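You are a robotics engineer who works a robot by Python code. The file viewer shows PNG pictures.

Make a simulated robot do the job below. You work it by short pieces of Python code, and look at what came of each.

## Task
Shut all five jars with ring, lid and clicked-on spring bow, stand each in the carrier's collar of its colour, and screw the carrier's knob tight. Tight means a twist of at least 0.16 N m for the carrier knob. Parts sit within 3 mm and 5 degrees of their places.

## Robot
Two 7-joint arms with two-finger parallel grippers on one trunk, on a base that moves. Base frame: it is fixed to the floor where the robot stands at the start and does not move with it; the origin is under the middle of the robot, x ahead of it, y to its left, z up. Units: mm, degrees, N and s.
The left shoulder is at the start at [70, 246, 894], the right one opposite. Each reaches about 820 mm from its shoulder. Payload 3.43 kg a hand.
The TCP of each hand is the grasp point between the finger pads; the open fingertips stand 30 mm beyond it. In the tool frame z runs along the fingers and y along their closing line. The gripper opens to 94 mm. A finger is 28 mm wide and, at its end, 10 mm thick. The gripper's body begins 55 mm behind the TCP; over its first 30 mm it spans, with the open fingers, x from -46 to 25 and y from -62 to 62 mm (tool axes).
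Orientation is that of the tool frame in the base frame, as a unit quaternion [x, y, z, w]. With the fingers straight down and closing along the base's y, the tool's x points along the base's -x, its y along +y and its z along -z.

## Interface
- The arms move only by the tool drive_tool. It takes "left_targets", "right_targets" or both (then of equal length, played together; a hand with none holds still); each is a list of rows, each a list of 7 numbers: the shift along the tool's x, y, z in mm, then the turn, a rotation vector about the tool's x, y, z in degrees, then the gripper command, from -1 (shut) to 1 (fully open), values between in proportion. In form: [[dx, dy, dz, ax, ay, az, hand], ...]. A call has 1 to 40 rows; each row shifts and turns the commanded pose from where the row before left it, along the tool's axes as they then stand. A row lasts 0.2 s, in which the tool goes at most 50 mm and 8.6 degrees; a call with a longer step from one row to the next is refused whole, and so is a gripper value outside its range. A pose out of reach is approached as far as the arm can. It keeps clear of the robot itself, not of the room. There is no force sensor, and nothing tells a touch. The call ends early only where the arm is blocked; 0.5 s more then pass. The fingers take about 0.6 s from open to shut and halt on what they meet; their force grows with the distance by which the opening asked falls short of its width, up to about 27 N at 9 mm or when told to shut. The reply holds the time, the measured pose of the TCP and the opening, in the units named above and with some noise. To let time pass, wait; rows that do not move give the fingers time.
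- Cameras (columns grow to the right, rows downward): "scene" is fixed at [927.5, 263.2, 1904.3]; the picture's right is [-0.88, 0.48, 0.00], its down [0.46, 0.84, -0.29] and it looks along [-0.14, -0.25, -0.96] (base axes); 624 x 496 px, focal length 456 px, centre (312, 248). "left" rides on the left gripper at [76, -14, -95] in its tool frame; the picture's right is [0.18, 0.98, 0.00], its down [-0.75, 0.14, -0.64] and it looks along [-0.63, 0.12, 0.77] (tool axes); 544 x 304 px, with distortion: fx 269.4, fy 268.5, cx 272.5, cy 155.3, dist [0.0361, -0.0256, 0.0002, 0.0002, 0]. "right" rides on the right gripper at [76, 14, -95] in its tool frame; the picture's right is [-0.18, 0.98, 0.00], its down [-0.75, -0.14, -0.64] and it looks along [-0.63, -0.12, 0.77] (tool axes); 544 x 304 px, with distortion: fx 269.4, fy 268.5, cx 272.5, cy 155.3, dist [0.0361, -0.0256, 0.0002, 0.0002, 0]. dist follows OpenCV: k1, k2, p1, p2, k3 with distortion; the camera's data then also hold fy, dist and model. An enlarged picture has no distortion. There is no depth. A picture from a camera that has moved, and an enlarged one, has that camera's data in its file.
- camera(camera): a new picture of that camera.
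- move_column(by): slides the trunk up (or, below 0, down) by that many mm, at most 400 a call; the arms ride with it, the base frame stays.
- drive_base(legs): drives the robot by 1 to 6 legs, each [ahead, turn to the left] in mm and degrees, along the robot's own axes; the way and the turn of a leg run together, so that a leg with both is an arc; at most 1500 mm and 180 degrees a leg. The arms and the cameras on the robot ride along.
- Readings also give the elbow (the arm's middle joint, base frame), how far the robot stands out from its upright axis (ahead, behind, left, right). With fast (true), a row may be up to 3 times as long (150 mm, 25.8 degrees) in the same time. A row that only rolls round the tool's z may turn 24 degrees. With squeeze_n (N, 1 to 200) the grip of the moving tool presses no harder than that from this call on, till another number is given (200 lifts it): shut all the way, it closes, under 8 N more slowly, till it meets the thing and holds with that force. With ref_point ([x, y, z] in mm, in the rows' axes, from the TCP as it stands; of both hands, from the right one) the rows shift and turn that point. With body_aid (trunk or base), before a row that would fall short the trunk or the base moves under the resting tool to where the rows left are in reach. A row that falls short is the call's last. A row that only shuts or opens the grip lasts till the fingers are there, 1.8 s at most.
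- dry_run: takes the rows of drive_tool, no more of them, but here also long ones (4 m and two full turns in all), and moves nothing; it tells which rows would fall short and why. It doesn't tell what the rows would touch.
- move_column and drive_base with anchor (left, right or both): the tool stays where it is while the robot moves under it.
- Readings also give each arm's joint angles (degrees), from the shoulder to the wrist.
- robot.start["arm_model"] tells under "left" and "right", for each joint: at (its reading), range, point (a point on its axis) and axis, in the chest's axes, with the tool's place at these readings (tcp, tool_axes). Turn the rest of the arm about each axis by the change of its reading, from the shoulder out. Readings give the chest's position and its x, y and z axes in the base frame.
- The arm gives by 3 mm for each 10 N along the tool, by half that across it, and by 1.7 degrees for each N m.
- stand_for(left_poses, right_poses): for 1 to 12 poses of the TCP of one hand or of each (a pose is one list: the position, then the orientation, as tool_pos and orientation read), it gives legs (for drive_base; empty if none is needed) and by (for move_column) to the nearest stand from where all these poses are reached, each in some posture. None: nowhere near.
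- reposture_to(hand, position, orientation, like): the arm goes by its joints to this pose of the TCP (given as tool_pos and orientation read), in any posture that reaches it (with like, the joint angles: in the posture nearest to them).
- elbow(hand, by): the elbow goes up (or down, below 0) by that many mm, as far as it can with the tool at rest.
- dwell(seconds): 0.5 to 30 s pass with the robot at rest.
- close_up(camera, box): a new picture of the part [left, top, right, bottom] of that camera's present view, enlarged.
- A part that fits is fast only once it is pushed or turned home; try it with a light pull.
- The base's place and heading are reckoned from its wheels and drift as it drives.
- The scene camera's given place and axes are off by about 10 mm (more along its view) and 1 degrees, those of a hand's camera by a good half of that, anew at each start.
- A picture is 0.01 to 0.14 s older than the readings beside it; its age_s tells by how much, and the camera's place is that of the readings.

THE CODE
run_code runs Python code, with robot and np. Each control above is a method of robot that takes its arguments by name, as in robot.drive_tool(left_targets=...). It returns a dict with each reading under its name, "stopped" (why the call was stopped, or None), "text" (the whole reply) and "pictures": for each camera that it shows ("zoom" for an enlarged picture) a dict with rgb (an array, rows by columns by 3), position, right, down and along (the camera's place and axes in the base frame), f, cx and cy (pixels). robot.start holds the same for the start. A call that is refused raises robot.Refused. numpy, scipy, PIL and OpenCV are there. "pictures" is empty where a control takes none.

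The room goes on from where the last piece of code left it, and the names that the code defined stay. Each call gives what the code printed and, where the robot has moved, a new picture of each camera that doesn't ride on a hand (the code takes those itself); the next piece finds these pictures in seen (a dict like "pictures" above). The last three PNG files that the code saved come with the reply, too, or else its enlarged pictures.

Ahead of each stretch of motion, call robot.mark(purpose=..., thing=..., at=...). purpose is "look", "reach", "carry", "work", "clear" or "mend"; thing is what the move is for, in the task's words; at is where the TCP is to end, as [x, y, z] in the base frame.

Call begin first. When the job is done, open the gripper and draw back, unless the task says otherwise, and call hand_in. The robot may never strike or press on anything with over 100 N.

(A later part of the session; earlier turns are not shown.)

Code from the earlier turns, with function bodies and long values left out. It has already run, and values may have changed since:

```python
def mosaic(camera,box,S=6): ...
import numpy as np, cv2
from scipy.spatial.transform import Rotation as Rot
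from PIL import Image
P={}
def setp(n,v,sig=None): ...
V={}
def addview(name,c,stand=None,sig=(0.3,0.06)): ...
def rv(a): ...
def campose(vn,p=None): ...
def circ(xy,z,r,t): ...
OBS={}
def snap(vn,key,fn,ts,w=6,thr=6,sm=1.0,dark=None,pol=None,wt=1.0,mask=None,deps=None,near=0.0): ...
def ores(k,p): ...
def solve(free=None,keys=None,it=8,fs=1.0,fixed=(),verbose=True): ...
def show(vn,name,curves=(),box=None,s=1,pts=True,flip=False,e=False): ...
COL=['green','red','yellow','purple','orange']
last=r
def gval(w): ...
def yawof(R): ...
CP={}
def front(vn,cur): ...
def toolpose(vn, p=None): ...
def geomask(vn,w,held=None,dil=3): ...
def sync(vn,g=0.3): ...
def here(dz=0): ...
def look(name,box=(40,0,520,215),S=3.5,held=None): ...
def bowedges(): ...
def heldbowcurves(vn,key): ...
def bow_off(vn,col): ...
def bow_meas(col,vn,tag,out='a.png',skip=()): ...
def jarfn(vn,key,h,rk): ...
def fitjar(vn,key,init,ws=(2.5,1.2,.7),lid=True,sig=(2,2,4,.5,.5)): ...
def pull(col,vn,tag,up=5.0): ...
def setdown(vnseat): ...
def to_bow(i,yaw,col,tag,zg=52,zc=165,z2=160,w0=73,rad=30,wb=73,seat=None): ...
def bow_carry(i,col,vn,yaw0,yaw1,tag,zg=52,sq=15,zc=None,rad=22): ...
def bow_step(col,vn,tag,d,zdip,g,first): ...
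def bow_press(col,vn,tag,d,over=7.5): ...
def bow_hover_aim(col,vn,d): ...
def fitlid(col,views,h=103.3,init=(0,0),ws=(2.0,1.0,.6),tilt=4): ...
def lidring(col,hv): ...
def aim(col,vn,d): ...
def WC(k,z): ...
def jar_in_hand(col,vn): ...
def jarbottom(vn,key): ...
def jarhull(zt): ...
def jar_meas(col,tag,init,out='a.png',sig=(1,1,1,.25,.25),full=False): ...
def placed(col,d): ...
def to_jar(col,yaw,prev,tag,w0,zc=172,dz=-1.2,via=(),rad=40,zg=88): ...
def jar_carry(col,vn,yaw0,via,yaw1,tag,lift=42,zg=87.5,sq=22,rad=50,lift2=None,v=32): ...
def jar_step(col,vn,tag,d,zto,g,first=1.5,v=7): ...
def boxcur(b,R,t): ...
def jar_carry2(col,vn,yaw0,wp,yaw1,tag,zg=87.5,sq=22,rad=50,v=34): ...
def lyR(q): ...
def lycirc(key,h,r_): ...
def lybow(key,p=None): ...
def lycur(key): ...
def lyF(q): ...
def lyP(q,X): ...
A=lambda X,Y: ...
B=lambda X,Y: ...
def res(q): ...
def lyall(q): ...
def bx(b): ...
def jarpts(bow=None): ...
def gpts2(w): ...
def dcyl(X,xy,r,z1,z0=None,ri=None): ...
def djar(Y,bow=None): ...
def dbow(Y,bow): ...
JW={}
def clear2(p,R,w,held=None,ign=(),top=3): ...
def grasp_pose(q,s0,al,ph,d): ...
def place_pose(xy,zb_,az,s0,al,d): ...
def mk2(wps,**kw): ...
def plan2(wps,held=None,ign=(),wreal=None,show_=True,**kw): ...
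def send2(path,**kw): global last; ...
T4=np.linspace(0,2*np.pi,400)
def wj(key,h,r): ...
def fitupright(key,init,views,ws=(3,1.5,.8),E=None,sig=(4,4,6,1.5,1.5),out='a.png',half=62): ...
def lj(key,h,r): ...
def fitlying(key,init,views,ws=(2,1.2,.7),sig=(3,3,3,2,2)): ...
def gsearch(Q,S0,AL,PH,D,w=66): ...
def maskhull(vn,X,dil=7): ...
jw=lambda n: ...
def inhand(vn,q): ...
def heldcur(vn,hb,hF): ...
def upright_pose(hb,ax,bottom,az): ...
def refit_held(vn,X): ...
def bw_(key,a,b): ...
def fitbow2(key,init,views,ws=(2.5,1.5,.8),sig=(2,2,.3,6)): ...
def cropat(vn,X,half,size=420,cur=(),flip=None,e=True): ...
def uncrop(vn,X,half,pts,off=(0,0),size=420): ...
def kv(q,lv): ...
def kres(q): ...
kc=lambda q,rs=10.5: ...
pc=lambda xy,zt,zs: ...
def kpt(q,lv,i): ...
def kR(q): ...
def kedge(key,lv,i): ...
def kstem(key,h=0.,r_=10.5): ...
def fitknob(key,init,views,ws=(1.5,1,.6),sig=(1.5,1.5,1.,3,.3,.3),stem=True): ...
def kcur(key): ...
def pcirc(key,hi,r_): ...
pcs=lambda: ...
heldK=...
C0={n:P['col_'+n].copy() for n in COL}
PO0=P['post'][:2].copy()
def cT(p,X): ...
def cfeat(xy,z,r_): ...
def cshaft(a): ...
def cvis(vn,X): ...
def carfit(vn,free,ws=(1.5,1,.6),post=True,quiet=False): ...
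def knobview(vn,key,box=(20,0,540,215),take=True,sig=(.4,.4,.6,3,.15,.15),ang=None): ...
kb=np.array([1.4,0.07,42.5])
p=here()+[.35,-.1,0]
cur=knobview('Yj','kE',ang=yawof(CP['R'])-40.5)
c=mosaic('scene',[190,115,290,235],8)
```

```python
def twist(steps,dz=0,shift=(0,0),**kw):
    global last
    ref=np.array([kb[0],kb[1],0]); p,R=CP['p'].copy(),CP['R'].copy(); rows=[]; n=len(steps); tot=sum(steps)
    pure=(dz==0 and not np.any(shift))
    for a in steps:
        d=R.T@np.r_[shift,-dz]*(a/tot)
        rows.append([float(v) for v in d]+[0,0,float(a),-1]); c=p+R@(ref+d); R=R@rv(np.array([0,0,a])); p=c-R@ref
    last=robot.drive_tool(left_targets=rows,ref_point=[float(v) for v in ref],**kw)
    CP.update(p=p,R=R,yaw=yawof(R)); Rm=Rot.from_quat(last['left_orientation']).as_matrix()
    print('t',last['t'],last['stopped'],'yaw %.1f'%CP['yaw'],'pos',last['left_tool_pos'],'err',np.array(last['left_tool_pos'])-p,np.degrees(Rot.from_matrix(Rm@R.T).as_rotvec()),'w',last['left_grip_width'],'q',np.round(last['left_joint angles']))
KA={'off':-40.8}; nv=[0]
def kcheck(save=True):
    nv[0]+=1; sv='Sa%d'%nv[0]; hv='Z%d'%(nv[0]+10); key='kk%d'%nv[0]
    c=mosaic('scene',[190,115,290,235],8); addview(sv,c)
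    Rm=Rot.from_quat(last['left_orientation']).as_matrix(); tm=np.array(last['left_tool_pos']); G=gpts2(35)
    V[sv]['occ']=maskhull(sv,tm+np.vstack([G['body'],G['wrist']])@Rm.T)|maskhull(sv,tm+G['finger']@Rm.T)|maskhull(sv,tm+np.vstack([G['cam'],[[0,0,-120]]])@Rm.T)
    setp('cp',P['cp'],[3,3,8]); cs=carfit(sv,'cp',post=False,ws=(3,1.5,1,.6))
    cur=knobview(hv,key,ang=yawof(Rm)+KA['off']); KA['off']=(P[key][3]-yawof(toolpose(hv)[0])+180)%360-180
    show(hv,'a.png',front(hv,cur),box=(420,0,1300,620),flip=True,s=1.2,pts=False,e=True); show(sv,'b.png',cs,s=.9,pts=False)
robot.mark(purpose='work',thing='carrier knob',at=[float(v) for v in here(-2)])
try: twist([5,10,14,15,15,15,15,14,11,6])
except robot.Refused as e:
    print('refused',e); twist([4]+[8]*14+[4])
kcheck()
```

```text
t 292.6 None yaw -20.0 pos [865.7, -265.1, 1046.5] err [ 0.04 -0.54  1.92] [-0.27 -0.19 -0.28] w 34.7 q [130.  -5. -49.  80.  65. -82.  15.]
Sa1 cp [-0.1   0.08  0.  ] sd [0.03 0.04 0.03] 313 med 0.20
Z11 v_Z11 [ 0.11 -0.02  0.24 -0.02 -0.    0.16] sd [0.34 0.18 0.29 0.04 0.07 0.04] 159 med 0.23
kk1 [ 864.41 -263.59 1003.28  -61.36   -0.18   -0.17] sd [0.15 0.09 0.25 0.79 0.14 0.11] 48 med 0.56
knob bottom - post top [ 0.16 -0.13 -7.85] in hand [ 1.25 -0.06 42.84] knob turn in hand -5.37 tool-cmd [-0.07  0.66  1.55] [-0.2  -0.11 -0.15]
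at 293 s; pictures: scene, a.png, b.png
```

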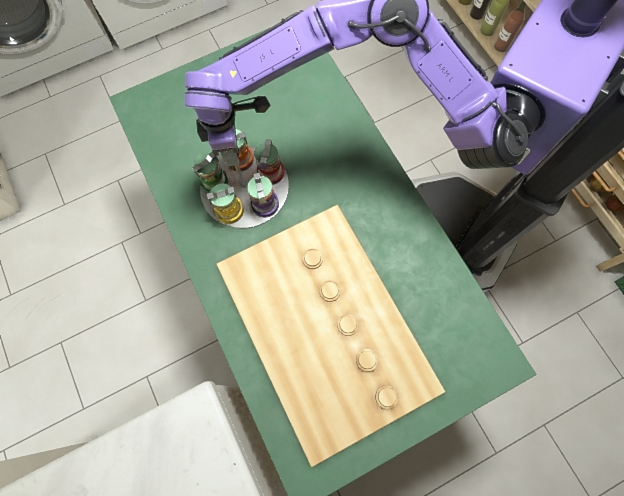

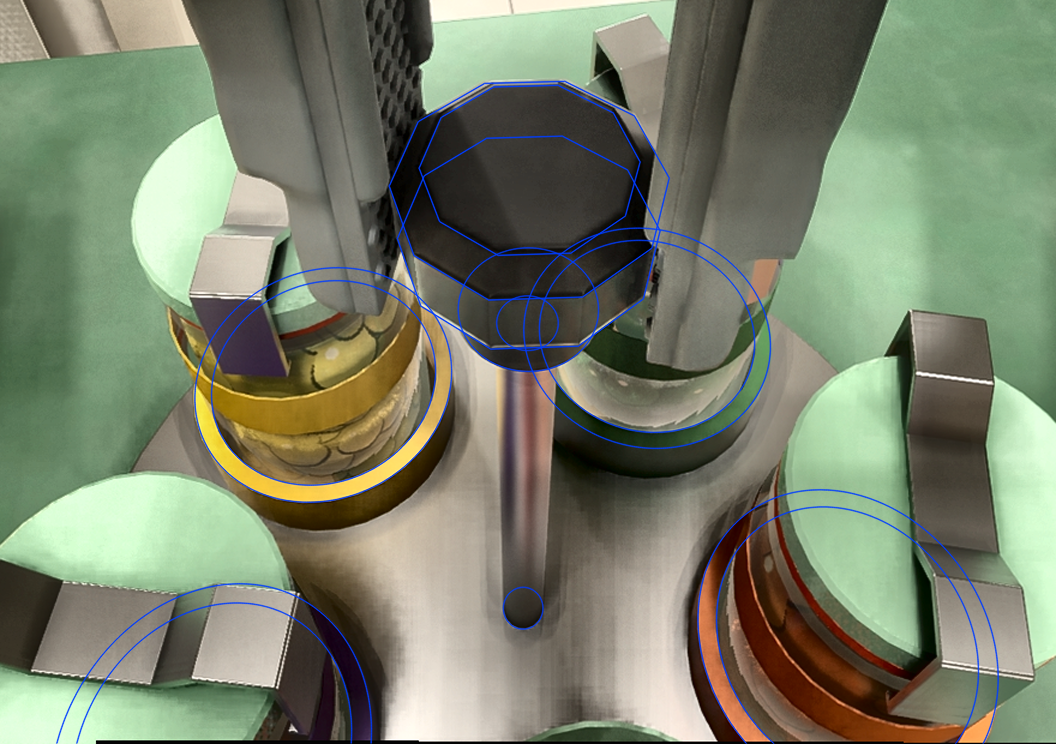

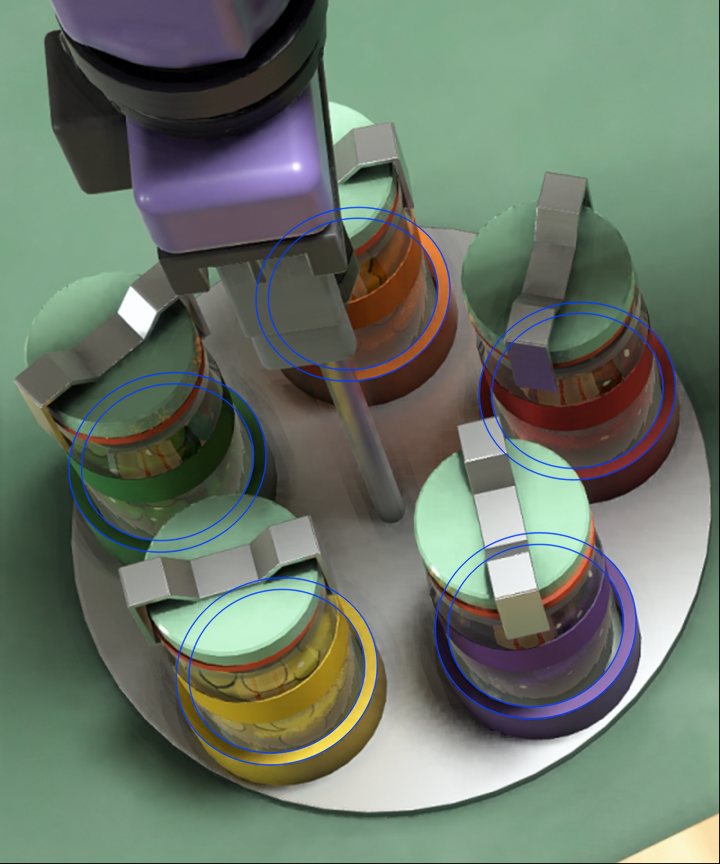

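```python
twist([5,10,15,16,16,16,16,16,13,7],dz=.4,squeeze_n=10)
kcheck()
```

```text
t 295.1 None yaw -150.0 pos [864.0, -263.8, 1046.0] err [0.88 0.85 1.82] [-0.05 -0.25 -0.2 ] w 34.5 q [ 138.    4.  -35.   81.   43.  -75. -108.]
Sa2 cp [-0.11  0.08  0.01] sd [0.03 0.04 0.03] 328 med 0.23
Z12 v_Z12 [-0.24  0.58  0.84 -0.03 -0.    0.13] sd [0.29 0.26 0.27 0.05 0.06 0.04] 168 med 0.30
kk2 [ 864.24 -263.18 1003.13 -191.08   -0.12   -0.39] sd [0.11 0.09 0.2  0.72 0.13 0.13] 47 med 0.41
knob bottom - post top [ 0.09  0.3  -7.99] in hand [ 1.38 -0.28 42.19] knob turn in hand -5.12 tool-cmd [0.   0.57 1.14] [-0.1  -0.31 -0.12]
at 295 s; pictures: scene, a.png, b.png
```

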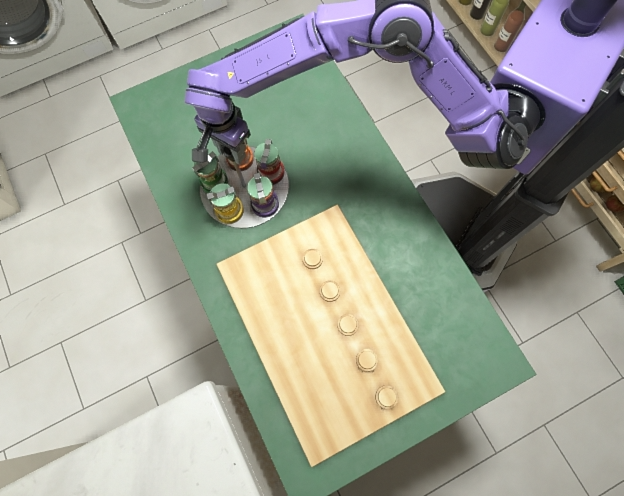

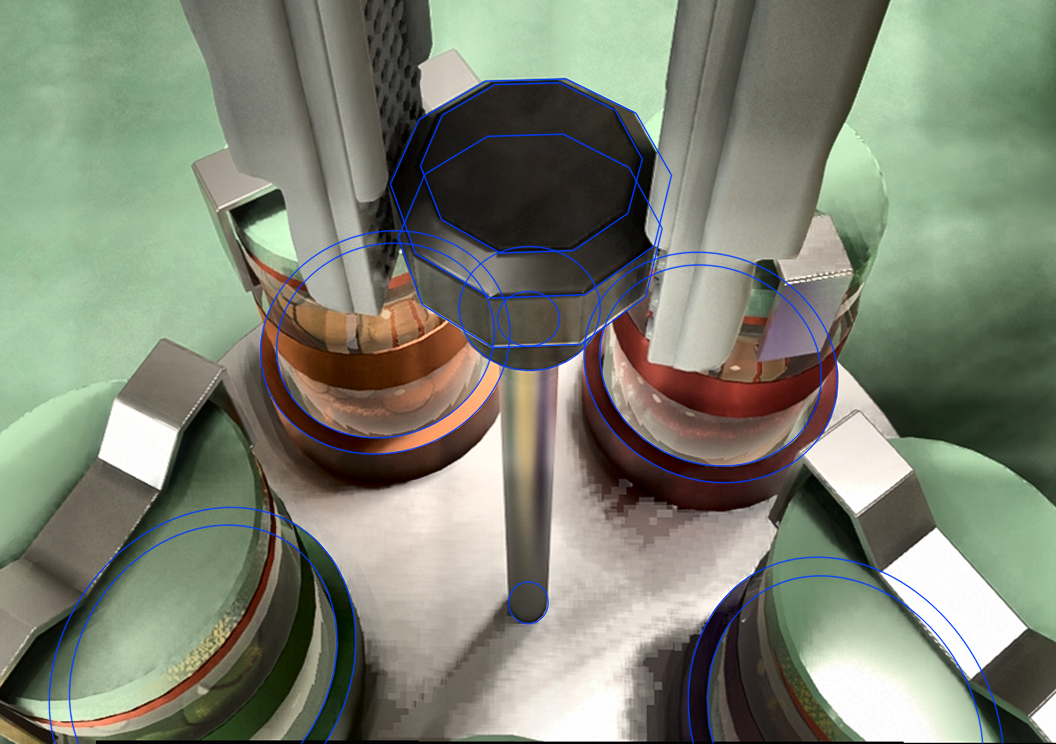

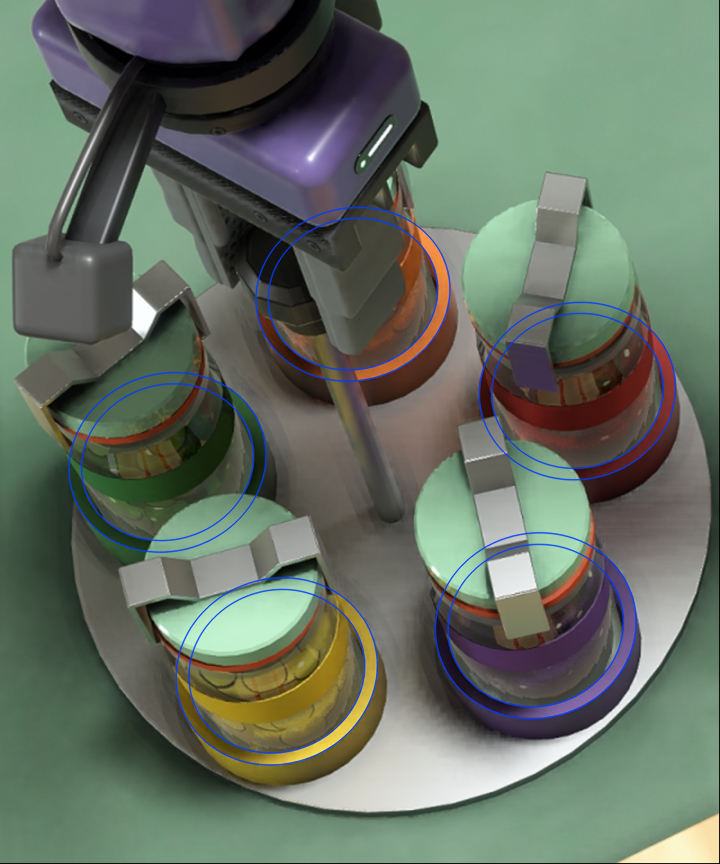

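```python
print(last["left joints allow a turn about the tool's z of"])
twist([5,10,14,14,14,12,8,3],dz=.25,squeeze_n=10)
kcheck()
print(last["left joints allow a turn about the tool's z of"])
```

```text
[120.0, -290.0]
t 297.2 None yaw 130.0 pos [864.3, -262.4, 1046.0] err [0.77 0.5  2.07] [ 0.21 -0.35 -0.05] w 34.5 q [ 147.   21.  -18.   81.   12.  -72. -170.]
Sa3 cp [-0.12  0.08  0.  ] sd [0.03 0.04 0.03] 309 med 0.23
Z13 v_Z13 [-0.42 -1.07  0.57  0.02 -0.01  0.05] sd [0.28 0.26 0.26 0.05 0.06 0.04] 160 med 0.27
kk3 [ 863.81 -263.81 1002.58   89.55    0.14   -0.58] sd [0.12 0.1  0.22 0.74 0.13 0.13] 47 med 0.74
knob bottom - post top [-0.24 -0.22 -8.54] in hand [ 1.2   0.32 42.53] knob turn in hand -4.69 tool-cmd [-0.3   0.12  1.18] [ 0.2  -0.42  0.09]
[40.0, -360.0]
at 297 s; pictures: scene, a.png, b.png
```

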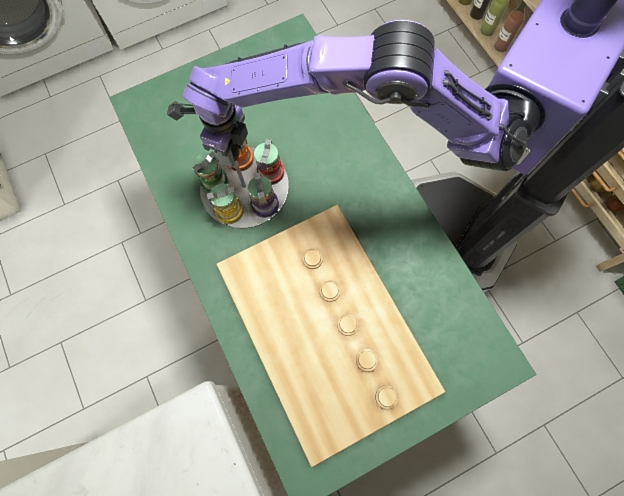

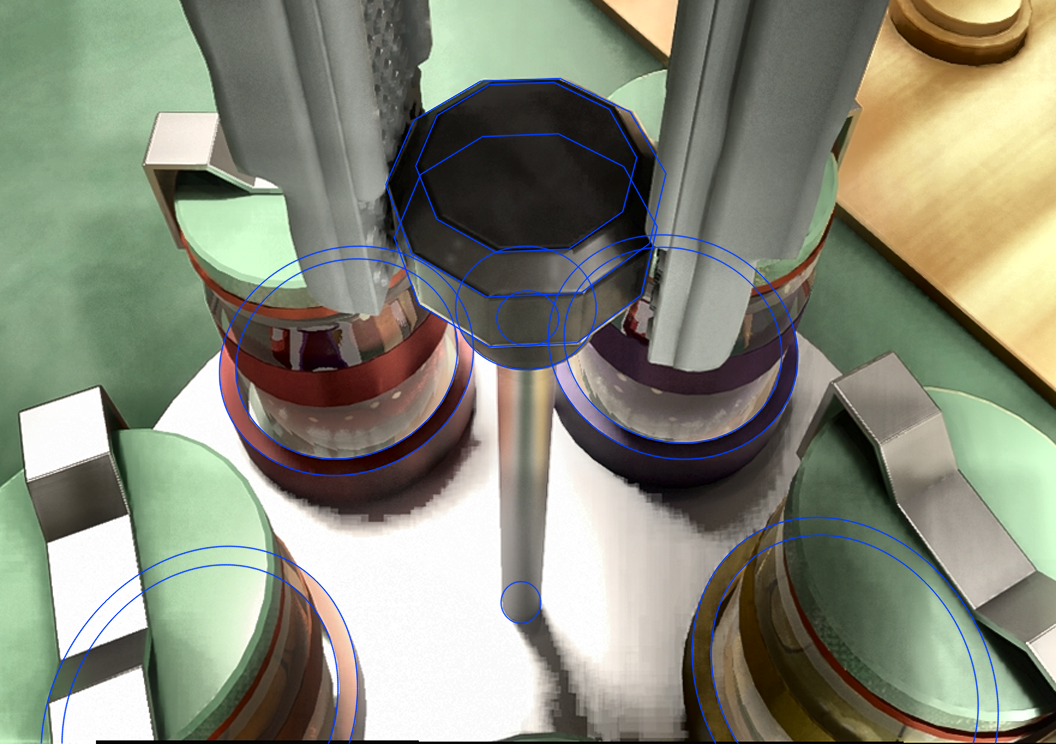

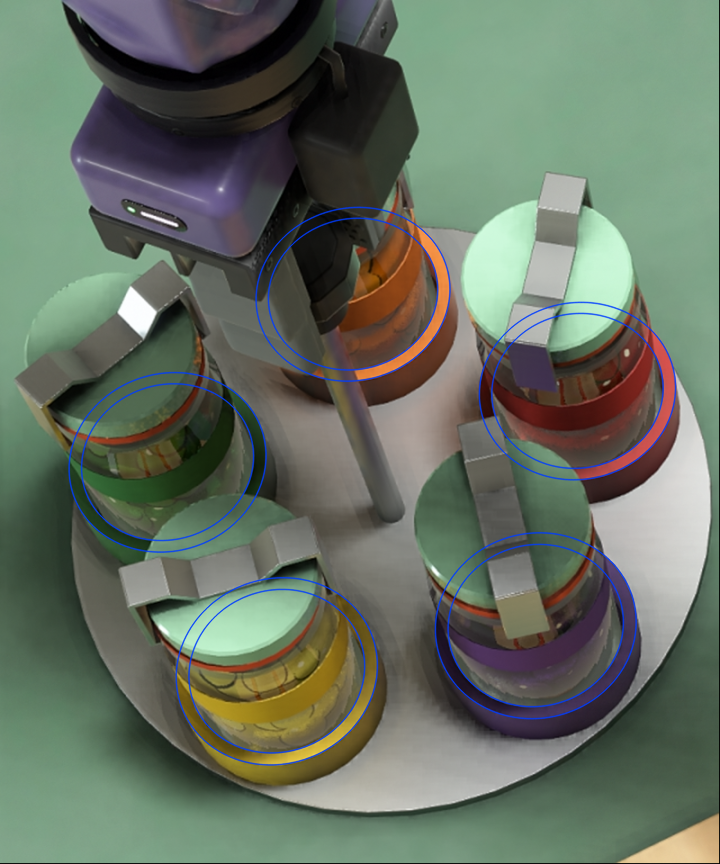

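```python
def rewind(total,up=1.2,w=47,sq=8):
    global last
    ref=np.array([kb[0],kb[1],0]); n=int(np.ceil(total/23.5))+1; st=np.r_[.45,np.ones(n-2),.6]; st=st*total/st.sum(); assert st.max()<24
    rows=[[0,0,-up*.6,0,0,0,-1],[0,0,0,0,0,0,gval(w)]] if up else [[0,0,0,0,0,0,gval(w)]]
    rows=[[0,0,0,0,0,0,gval(w)]]+([[0,0,-up,0,0,-6,gval(w)]] if up else [])
    if up: st=st*(total-6)/total
    rows+=[[0,0,0,0,0,-float(a),gval(w)] for a in st]
    p,R=CP['p'].copy(),CP['R'].copy()
    for r in rows:
        c=p+R@(ref+r[:3]); R=R@rv(np.array(r[3:6],float)); p=c-R@ref
    last=robot.drive_tool(left_targets=rows,ref_point=[float(v) for v in ref])
    CP.update(p=p,R=R,yaw=yawof(R),w=w); Rm=Rot.from_quat(last['left_orientation']).as_matrix()
    print('rewound: t',last['t'],last['stopped'],'yaw %.1f'%CP['yaw'],'pos',last['left_tool_pos'],'err',np.array(last['left_tool_pos'])-p,np.degrees(Rot.from_matrix(Rm@R.T).as_rotvec()),'w',last['left_grip_width'],'q',np.round(last['left_joint angles']))
kb=np.array([1.3,0.05,42.5])
robot.mark(purpose='work',thing='carrier knob',at=[float(v) for v in here(1)])
rewind(340,up=1.5)
KA['off']=(KA['off']-340+180+35.84+18)%36-18-35.84
print(KA)
kcheck()
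```

```text
rewound: t 301.6 None yaw 110.0 pos [864.5, -262.3, 1046.2] err [0.57 0.39 0.77] [0.32 0.06 0.04] w 46.9 q [126.  -8. -55.  80.  73. -87. 144.]
{'off': np.float64(-20.53331865513411)}
Sa4 cp [-0.12  0.09  0.  ] sd [0.03 0.04 0.03] 318 med 0.22
Z14 v_Z14 [-0.3   0.37  0.23  0.03  0.01 -0.02] sd [0.22 0.3  0.23 0.06 0.05 0.04] 150 med 0.28
kk4 [ 864.35 -263.86 1002.77   88.92    0.26   -0.07] sd [0.06 0.1  0.17 0.53 0.12 0.13] 67 med 0.39
knob bottom - post top [ 0.08 -0.22 -8.36] in hand [ 2.29  0.12 42.73] knob turn in hand 14.66 tool-cmd [-0.22  0.89  0.08] [ 0.33 -0.01  0.09]
at 302 s; pictures: scene, a.png, b.png
```

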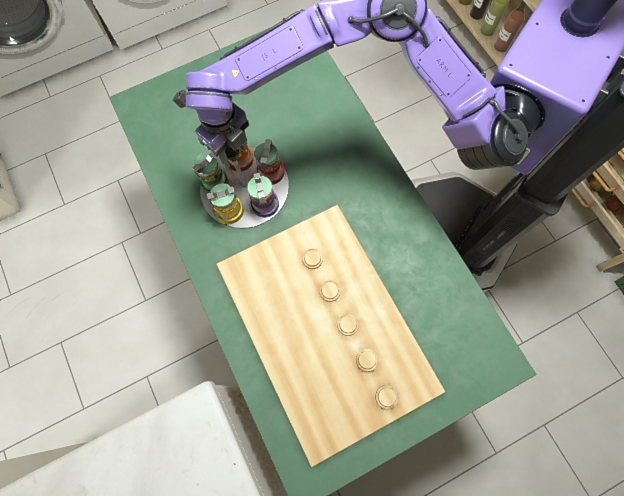

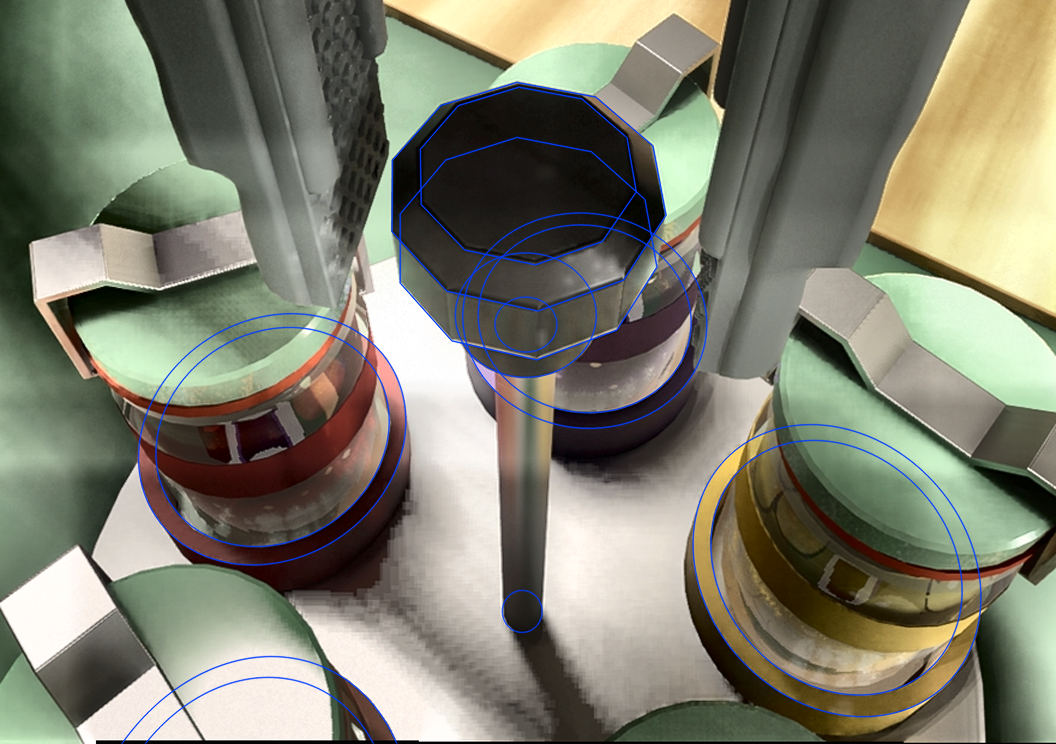

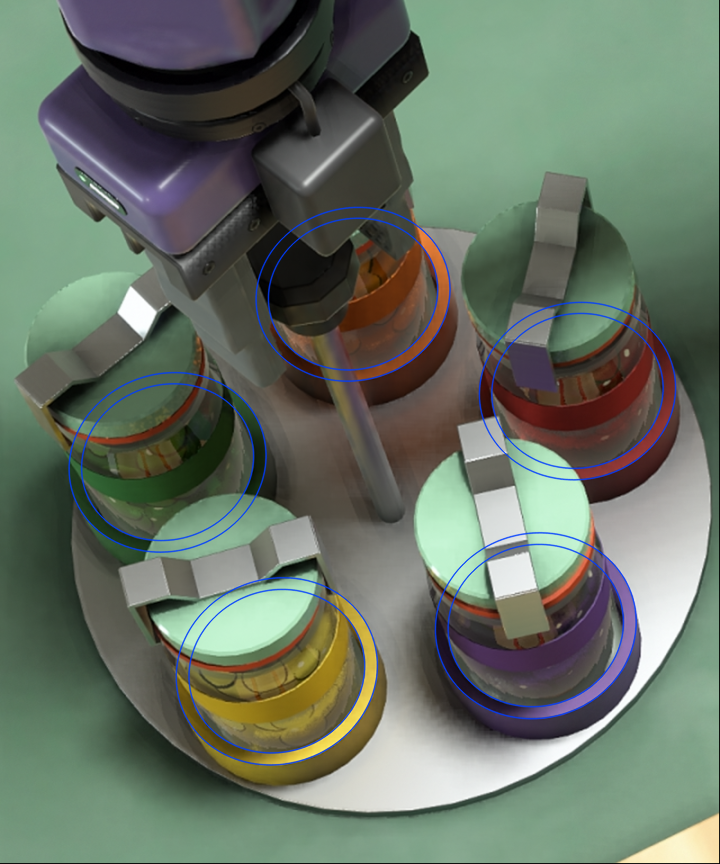

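```python
def shut(sq):
    global last
    last=robot.drive_tool(left_targets=[[0,0,0,0,0,0,-1]],squeeze_n=sq); CP['w']=0; print('shut: t',last['t'],'w',last['left_grip_width'])
kb=np.array([2.1,0.1,42.7])
shut(8); kcheck()
twist([7,15,20,22,22,22,22,20,14,6],dz=.6,squeeze_n=8)
kcheck()
```

```text
shut: t 302.8 w 35.1
Sa5 cp [-0.12  0.09  0.  ] sd [0.03 0.04 0.03] 317 med 0.22
Z15 v_Z15 [-0.33  0.11  0.53  0.07 -0.06 -0.04] sd [0.22 0.31 0.23 0.06 0.05 0.04] 151 med 0.27
kk5 [ 864.18 -263.5  1002.85   88.62    0.03   -0.35] sd [0.09 0.11 0.19 0.68 0.12 0.14] 50 med 0.34
knob bottom - post top [ 0.03  0.04 -8.28] in hand [ 1.95 -0.12 42.71] knob turn in hand 14.37 tool-cmd [-0.55  0.92  0.13] [ 0.08 -0.25  0.09]
t 305.4 None yaw -60.0 pos [866.5, -266.1, 1045.5] err [0.99 0.46 0.67] [ 0.04 -0.16 -0.  ] w 34.7 q [134.   0. -41.  80.  53. -78. -20.]
Sa6 cp [-0.12  0.07  0.01] sd [0.03 0.04 0.03] 317 med 0.22
Z16 v_Z16 [-0.8   0.4   0.43  0.12 -0.07  0.13] sd [0.25 0.28 0.23 0.06 0.05 0.04] 144 med 0.27
kk6 [ 864.3  -263.72 1002.33  -81.38    0.13   -0.11] sd [0.09 0.1  0.2  0.68 0.12 0.13] 49 med 0.42
knob bottom - post top [ 0.03 -0.12 -8.79] in hand [ 2.05 -0.18 42.63] knob turn in hand 14.44 tool-cmd [-0.05  1.04  0.13] [ 0.23 -0.07  0.03]
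at 305 s; pictures: scene, a.png, b.png
```

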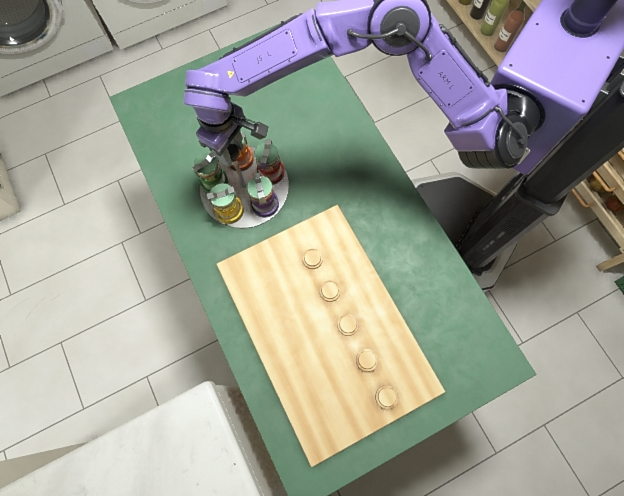

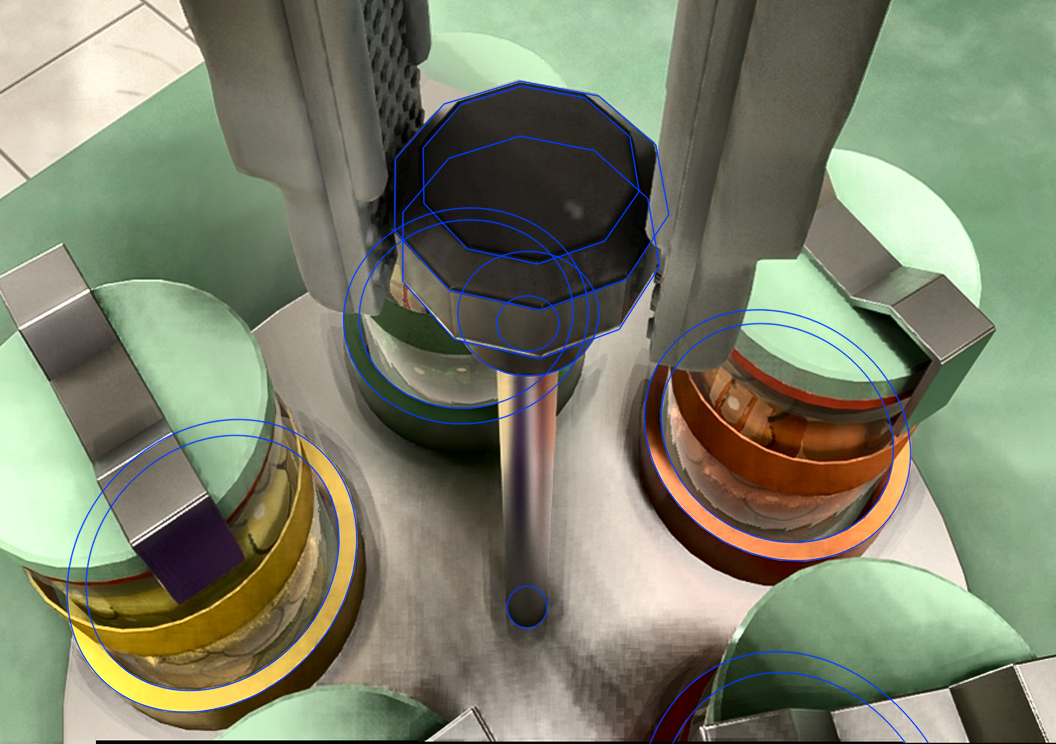

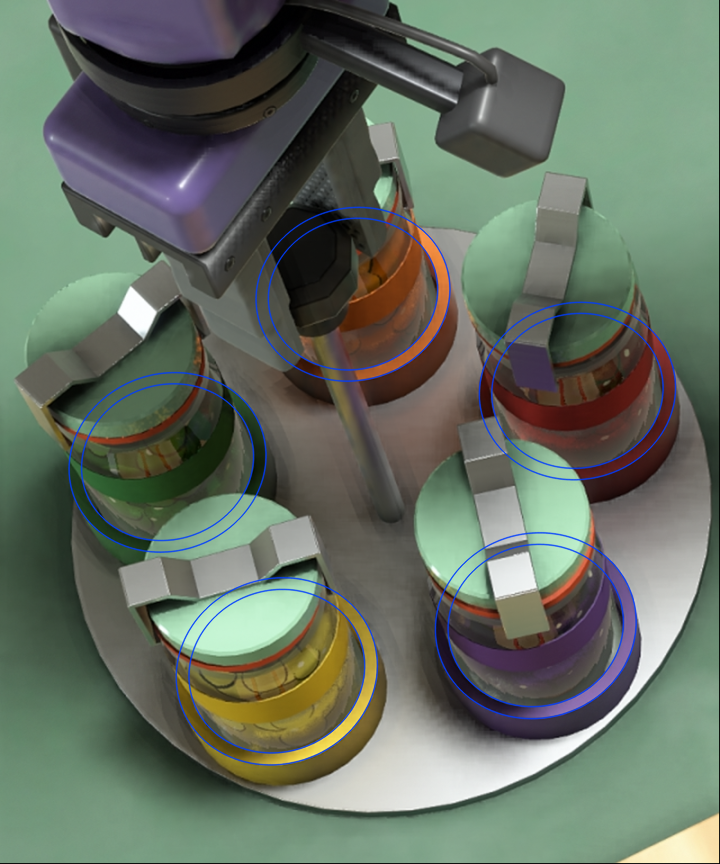

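```python
twist([7,15,20,22,22,22,22,20,14,6],dz=.6,squeeze_n=8)
kcheck()
```

```text
t 307.9 None yaw 130.0 pos [864.6, -262.7, 1044.3] err [1.32 0.32 0.07] [ 0.26 -0.25 -0.31] w 35.1 q [ 148.   26.  -13.   81.    4.  -73. -165.]
Sa7 cp [-0.13  0.07  0.01] sd [0.03 0.04 0.03] 309 med 0.23
Z17 v_Z17 [-1.24 -0.11  0.04  0.03  0.04  0.07] sd [0.29 0.26 0.27 0.05 0.06 0.04] 159 med 0.29
kk7 [ 864.51 -263.96 1002.12  109.13    0.21   -0.3 ] sd [0.1  0.09 0.18 0.66 0.13 0.13] 50 med 0.26
knob bottom - post top [ 0.35 -0.32 -9.  ] in hand [ 2.21 -0.05 42.35] knob turn in hand 15.20 tool-cmd [-0.27  0.66  0.24] [ 0.22 -0.25 -0.23]
at 308 s; pictures: scene, a.png, b.png
```

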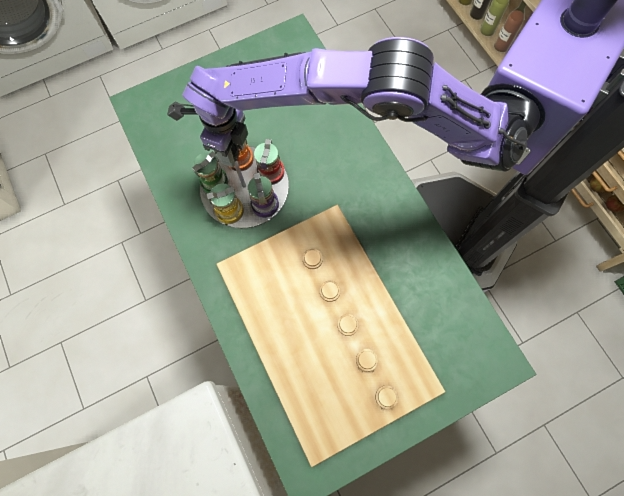

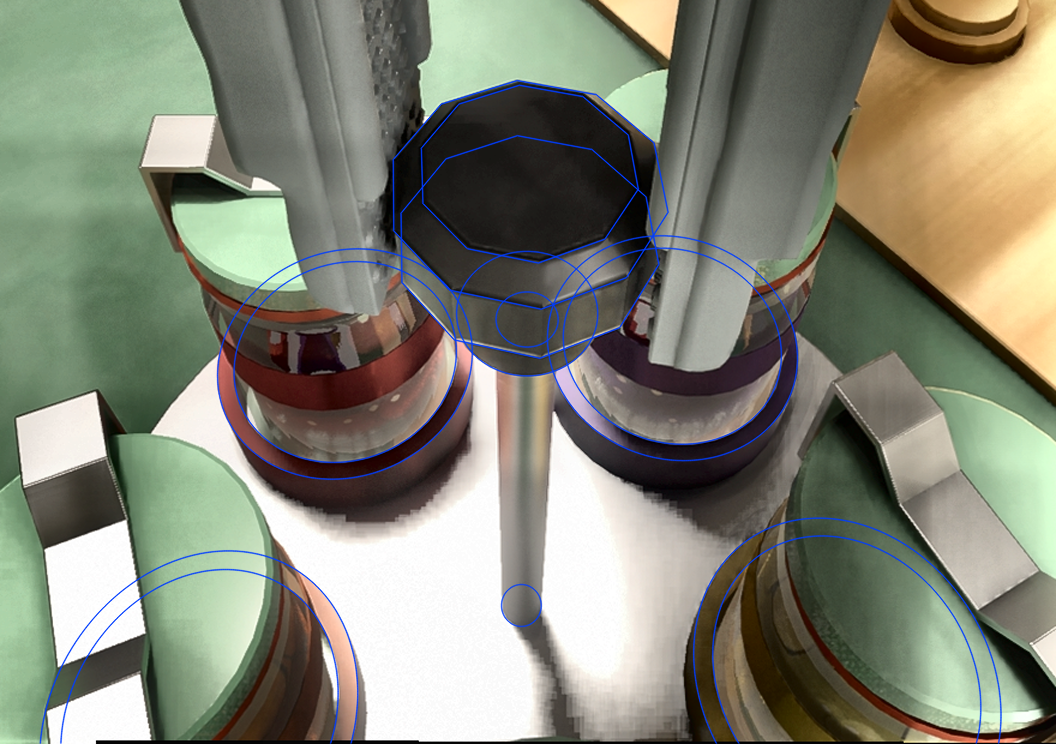

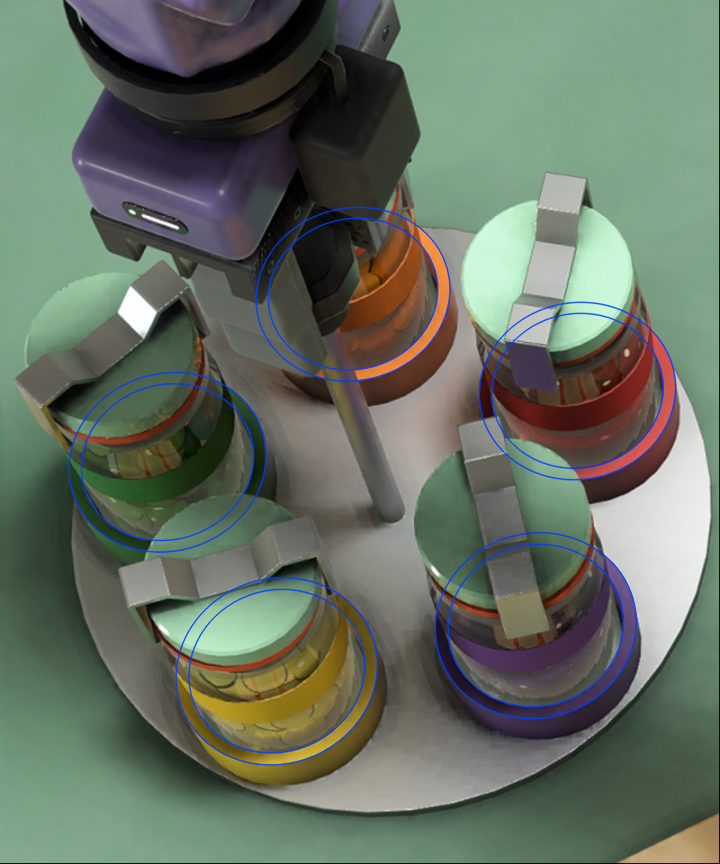

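```python
KP=np.r_[PO0+[-.1,.08],1010.]
def stemz(sv,z0):
    setp('sz',[z0],[3]); f=lambda p,t: circ(KP[:2],p['sz'][0],10.5,np.asarray(t)); o=V[sv].pop('occ',None)
    a0=np.arctan2(263-KP[1],927-KP[0]); ts=a0+np.radians(np.linspace(-16,16,9))
    for w in(4,3,2):
        snap(sv,('sz',),f,ts,w=w,near=.7,thr=3); SD=solve(free=['sz'],keys=[(sv,('sz',))],fs=1,it=4,verbose=False)
    OBS.pop((sv,('sz',)))
    if o is not None: V[sv]['occ']=o
    return P['sz'][0]
ims=[]
for sv in['S4','Sa2','Sa3','Sa4','Sa5','Sa6','Sa7']:
    z=stemz(sv,1002.8); print(sv,'depth %.2f'%(P['post'][2]-z)); ims.append(cropat(sv,KP,22,size=270,cur=[circ(KP[:2],z,10.5,T4)]))
Image.fromarray(np.hstack(ims)).save('a.png')
for hv in['Yj','Z11','Z12','Z13','Z14','Z15','Z16','Z17']: print(hv,'cam z %.2f'%campose(hv)[1][2],'reading %.2f'%V[hv]['position'][2])
b=[show(v,None,[],box=(720,240,1020,580),s=2,flip=True,pts=False,e=True) for v in('Z15','Z16','Z17')]
Image.fromarray(np.hstack(b)).save('b.png')
```

```text
S4 depth 7.34
Sa2 depth 8.29
Sa3 depth 8.45
Sa4 depth 8.50
Sa5 depth 8.51
Sa6 depth 9.05
Sa7 depth 9.63
Yj cam z 1148.19 reading 1141.80
Z11 cam z 1147.92 reading 1141.70
Z12 cam z 1147.57 reading 1140.70
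Z13 cam z 1147.39 reading 1140.80
Z14 cam z 1147.10 reading 1140.90
Z15 cam z 1147.64 reading 1141.10
Z16 cam z 1147.14 reading 1140.70
Z17 cam z 1146.55 reading 1140.50
at 308 s; pictures: a.png, b.png
```

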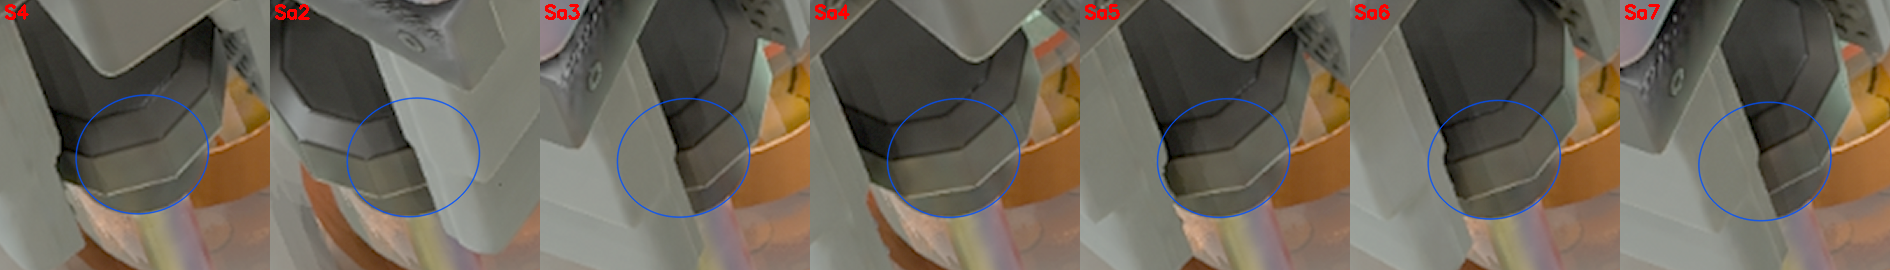

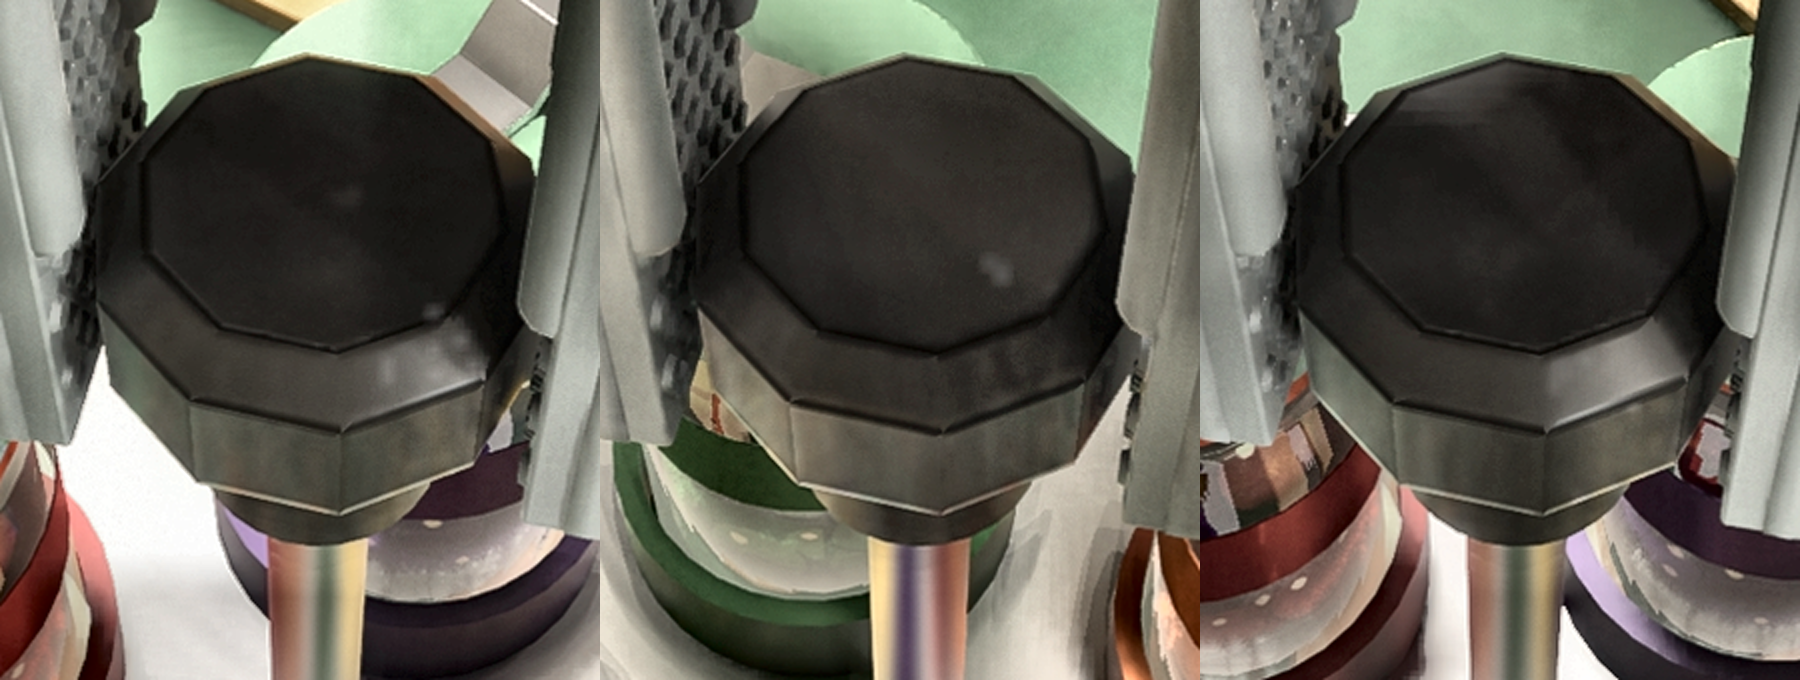

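```python
KD={'depth':9.63,'tot':670}
def kdepth(turned):
    z=stemz('Sa%d'%nv[0],P['post'][2]-KD['depth']-turned*1.25/360*.7); d=P['post'][2]-z
    KD['tot']+=turned; print('   >>> hand total %d, depth %.2f, gain %.2f, free would be %.2f'%(KD['tot'],d,d-KD['depth'],turned*1.25/360)); g=d-KD['depth']; KD['depth']=d
    return g
def stroke(steps,sq=8):
    o=KA['off']; c=P['cp'][2]; tot=sum(steps)
    twist(steps,dz=tot*1.25/360,squeeze_n=sq); kcheck(); g=kdepth(tot)
    free=abs(KA['off']-o)<1.5 and abs(P['cp'][2]-c)<.3 and g>tot*1.25/360-.2
    print('   >>> slip in hand %.1f, carrier turned %.2f, free: %s'%(KA['off']-o,P['cp'][2]-c,free)); return free
H=[7,15,20,22,22,22,22,20,14,6]
rewind(340,up=0); KA['off']=(KA['off']-340+180+35.84+18)%36-18-35.84
shut(8); kcheck(); kdepth(0)
R,t=toolpose('Z%d'%(nv[0]+10)); kb=R.T@(kstem('kk%d'%nv[0],0,0)(P,[0.])[0]-t); kb[1]=.05; print(kb)
if stroke(H): stroke(H)
```

```text
rewound: t 312.1 None yaw 110.0 pos [865.9, -263.5, 1043.4] err [ 1.97 -0.81 -0.83] [ 0.19 -0.13 -0.21] w 47.0 q [126.  -8. -54.  80.  71. -86. 144.]
shut: t 313.5 w 35.3
Sa8 cp [-0.12  0.07  0.  ] sd [0.03 0.04 0.03] 317 med 0.22
Z18 v_Z18 [-0.67 -0.24  1.32  0.06 -0.04  0.05] sd [0.22 0.3  0.23 0.06 0.05 0.04] 149 med 0.31
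kk8 [ 864.21 -263.72 1001.56   74.34    0.19   -0.28] sd [0.08 0.11 0.2  0.66 0.12 0.14] 51 med 0.39
knob bottom - post top [ 0.03 -0.09 -9.57] in hand [ 1.59 -0.04 42.51] knob turn in hand 0.26 tool-cmd [-0.31  0.29 -0.16] [ 0.32 -0.19 -0.08]
   >>> hand total 670, depth 9.66, gain 0.03, free would be 0.00
[ 1.59  0.05 42.51]
t 316.4 None yaw -60.0 pos [865.1, -265.3, 1043.7] err [-0.07  0.3   0.06] [ 0.18 -0.37 -0.  ] w 35.3 q [136.   2. -38.  80.  47. -76. -19.]
Sa9 cp [-0.13  0.06  0.  ] sd [0.03 0.04 0.03] 315 med 0.21
Z19 v_Z19 [ 0.65  0.3   1.07  0.06 -0.1   0.02] sd [0.25 0.28 0.23 0.06 0.05 0.04] 138 med 0.23
kk9 [ 864.31 -263.52 1000.96  -94.93    0.12   -0.33] sd [0.11 0.11 0.21 0.68 0.12 0.13] 46 med 0.39
knob bottom - post top [  0.15   0.08 -10.17] in hand [ 1.51 -0.04 42.43] knob turn in hand 0.99 tool-cmd [-0.13  0.67 -0.25] [ 0.23 -0.27 -0.08]
   >>> hand total 840, depth 10.20, gain 0.54, free would be 0.59
   >>> slip in hand 0.7, carrier turned 0.00, free: True
t 319.0 None yaw 130.0 pos [865.2, -262.6, 1043.1] err [1.76 0.35 0.05] [ 0.21 -0.1  -0.05] w 35.3 q [ 148.   28.  -11.   81.    1.  -74. -162.]
Sa10 cp [-0.12  0.06  0.  ] sd [0.03 0.04 0.03] 309 med 0.23
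Z20 v_Z20 [-0.95  0.67  0.87  0.07  0.05  0.02] sd [0.29 0.26 0.27 0.05 0.06 0.04] 152 med 0.29
kk10 [ 864.61 -264.11 1000.74   95.93    0.21   -0.21] sd [0.1  0.09 0.19 0.66 0.13 0.13] 51 med 0.28
knob bottom - post top [  0.39  -0.46 -10.38] in hand [ 1.64 -0.02 42.59] knob turn in hand 1.85 tool-cmd [0.11 0.01 0.29] [ 0.22 -0.12 -0.08]
   >>> hand total 1010, depth 10.75, gain 0.56, free would be 0.59
   >>> slip in hand 0.9, carrier turned -0.00, free: True
at 319 s; pictures: scene, a.png, b.png
```

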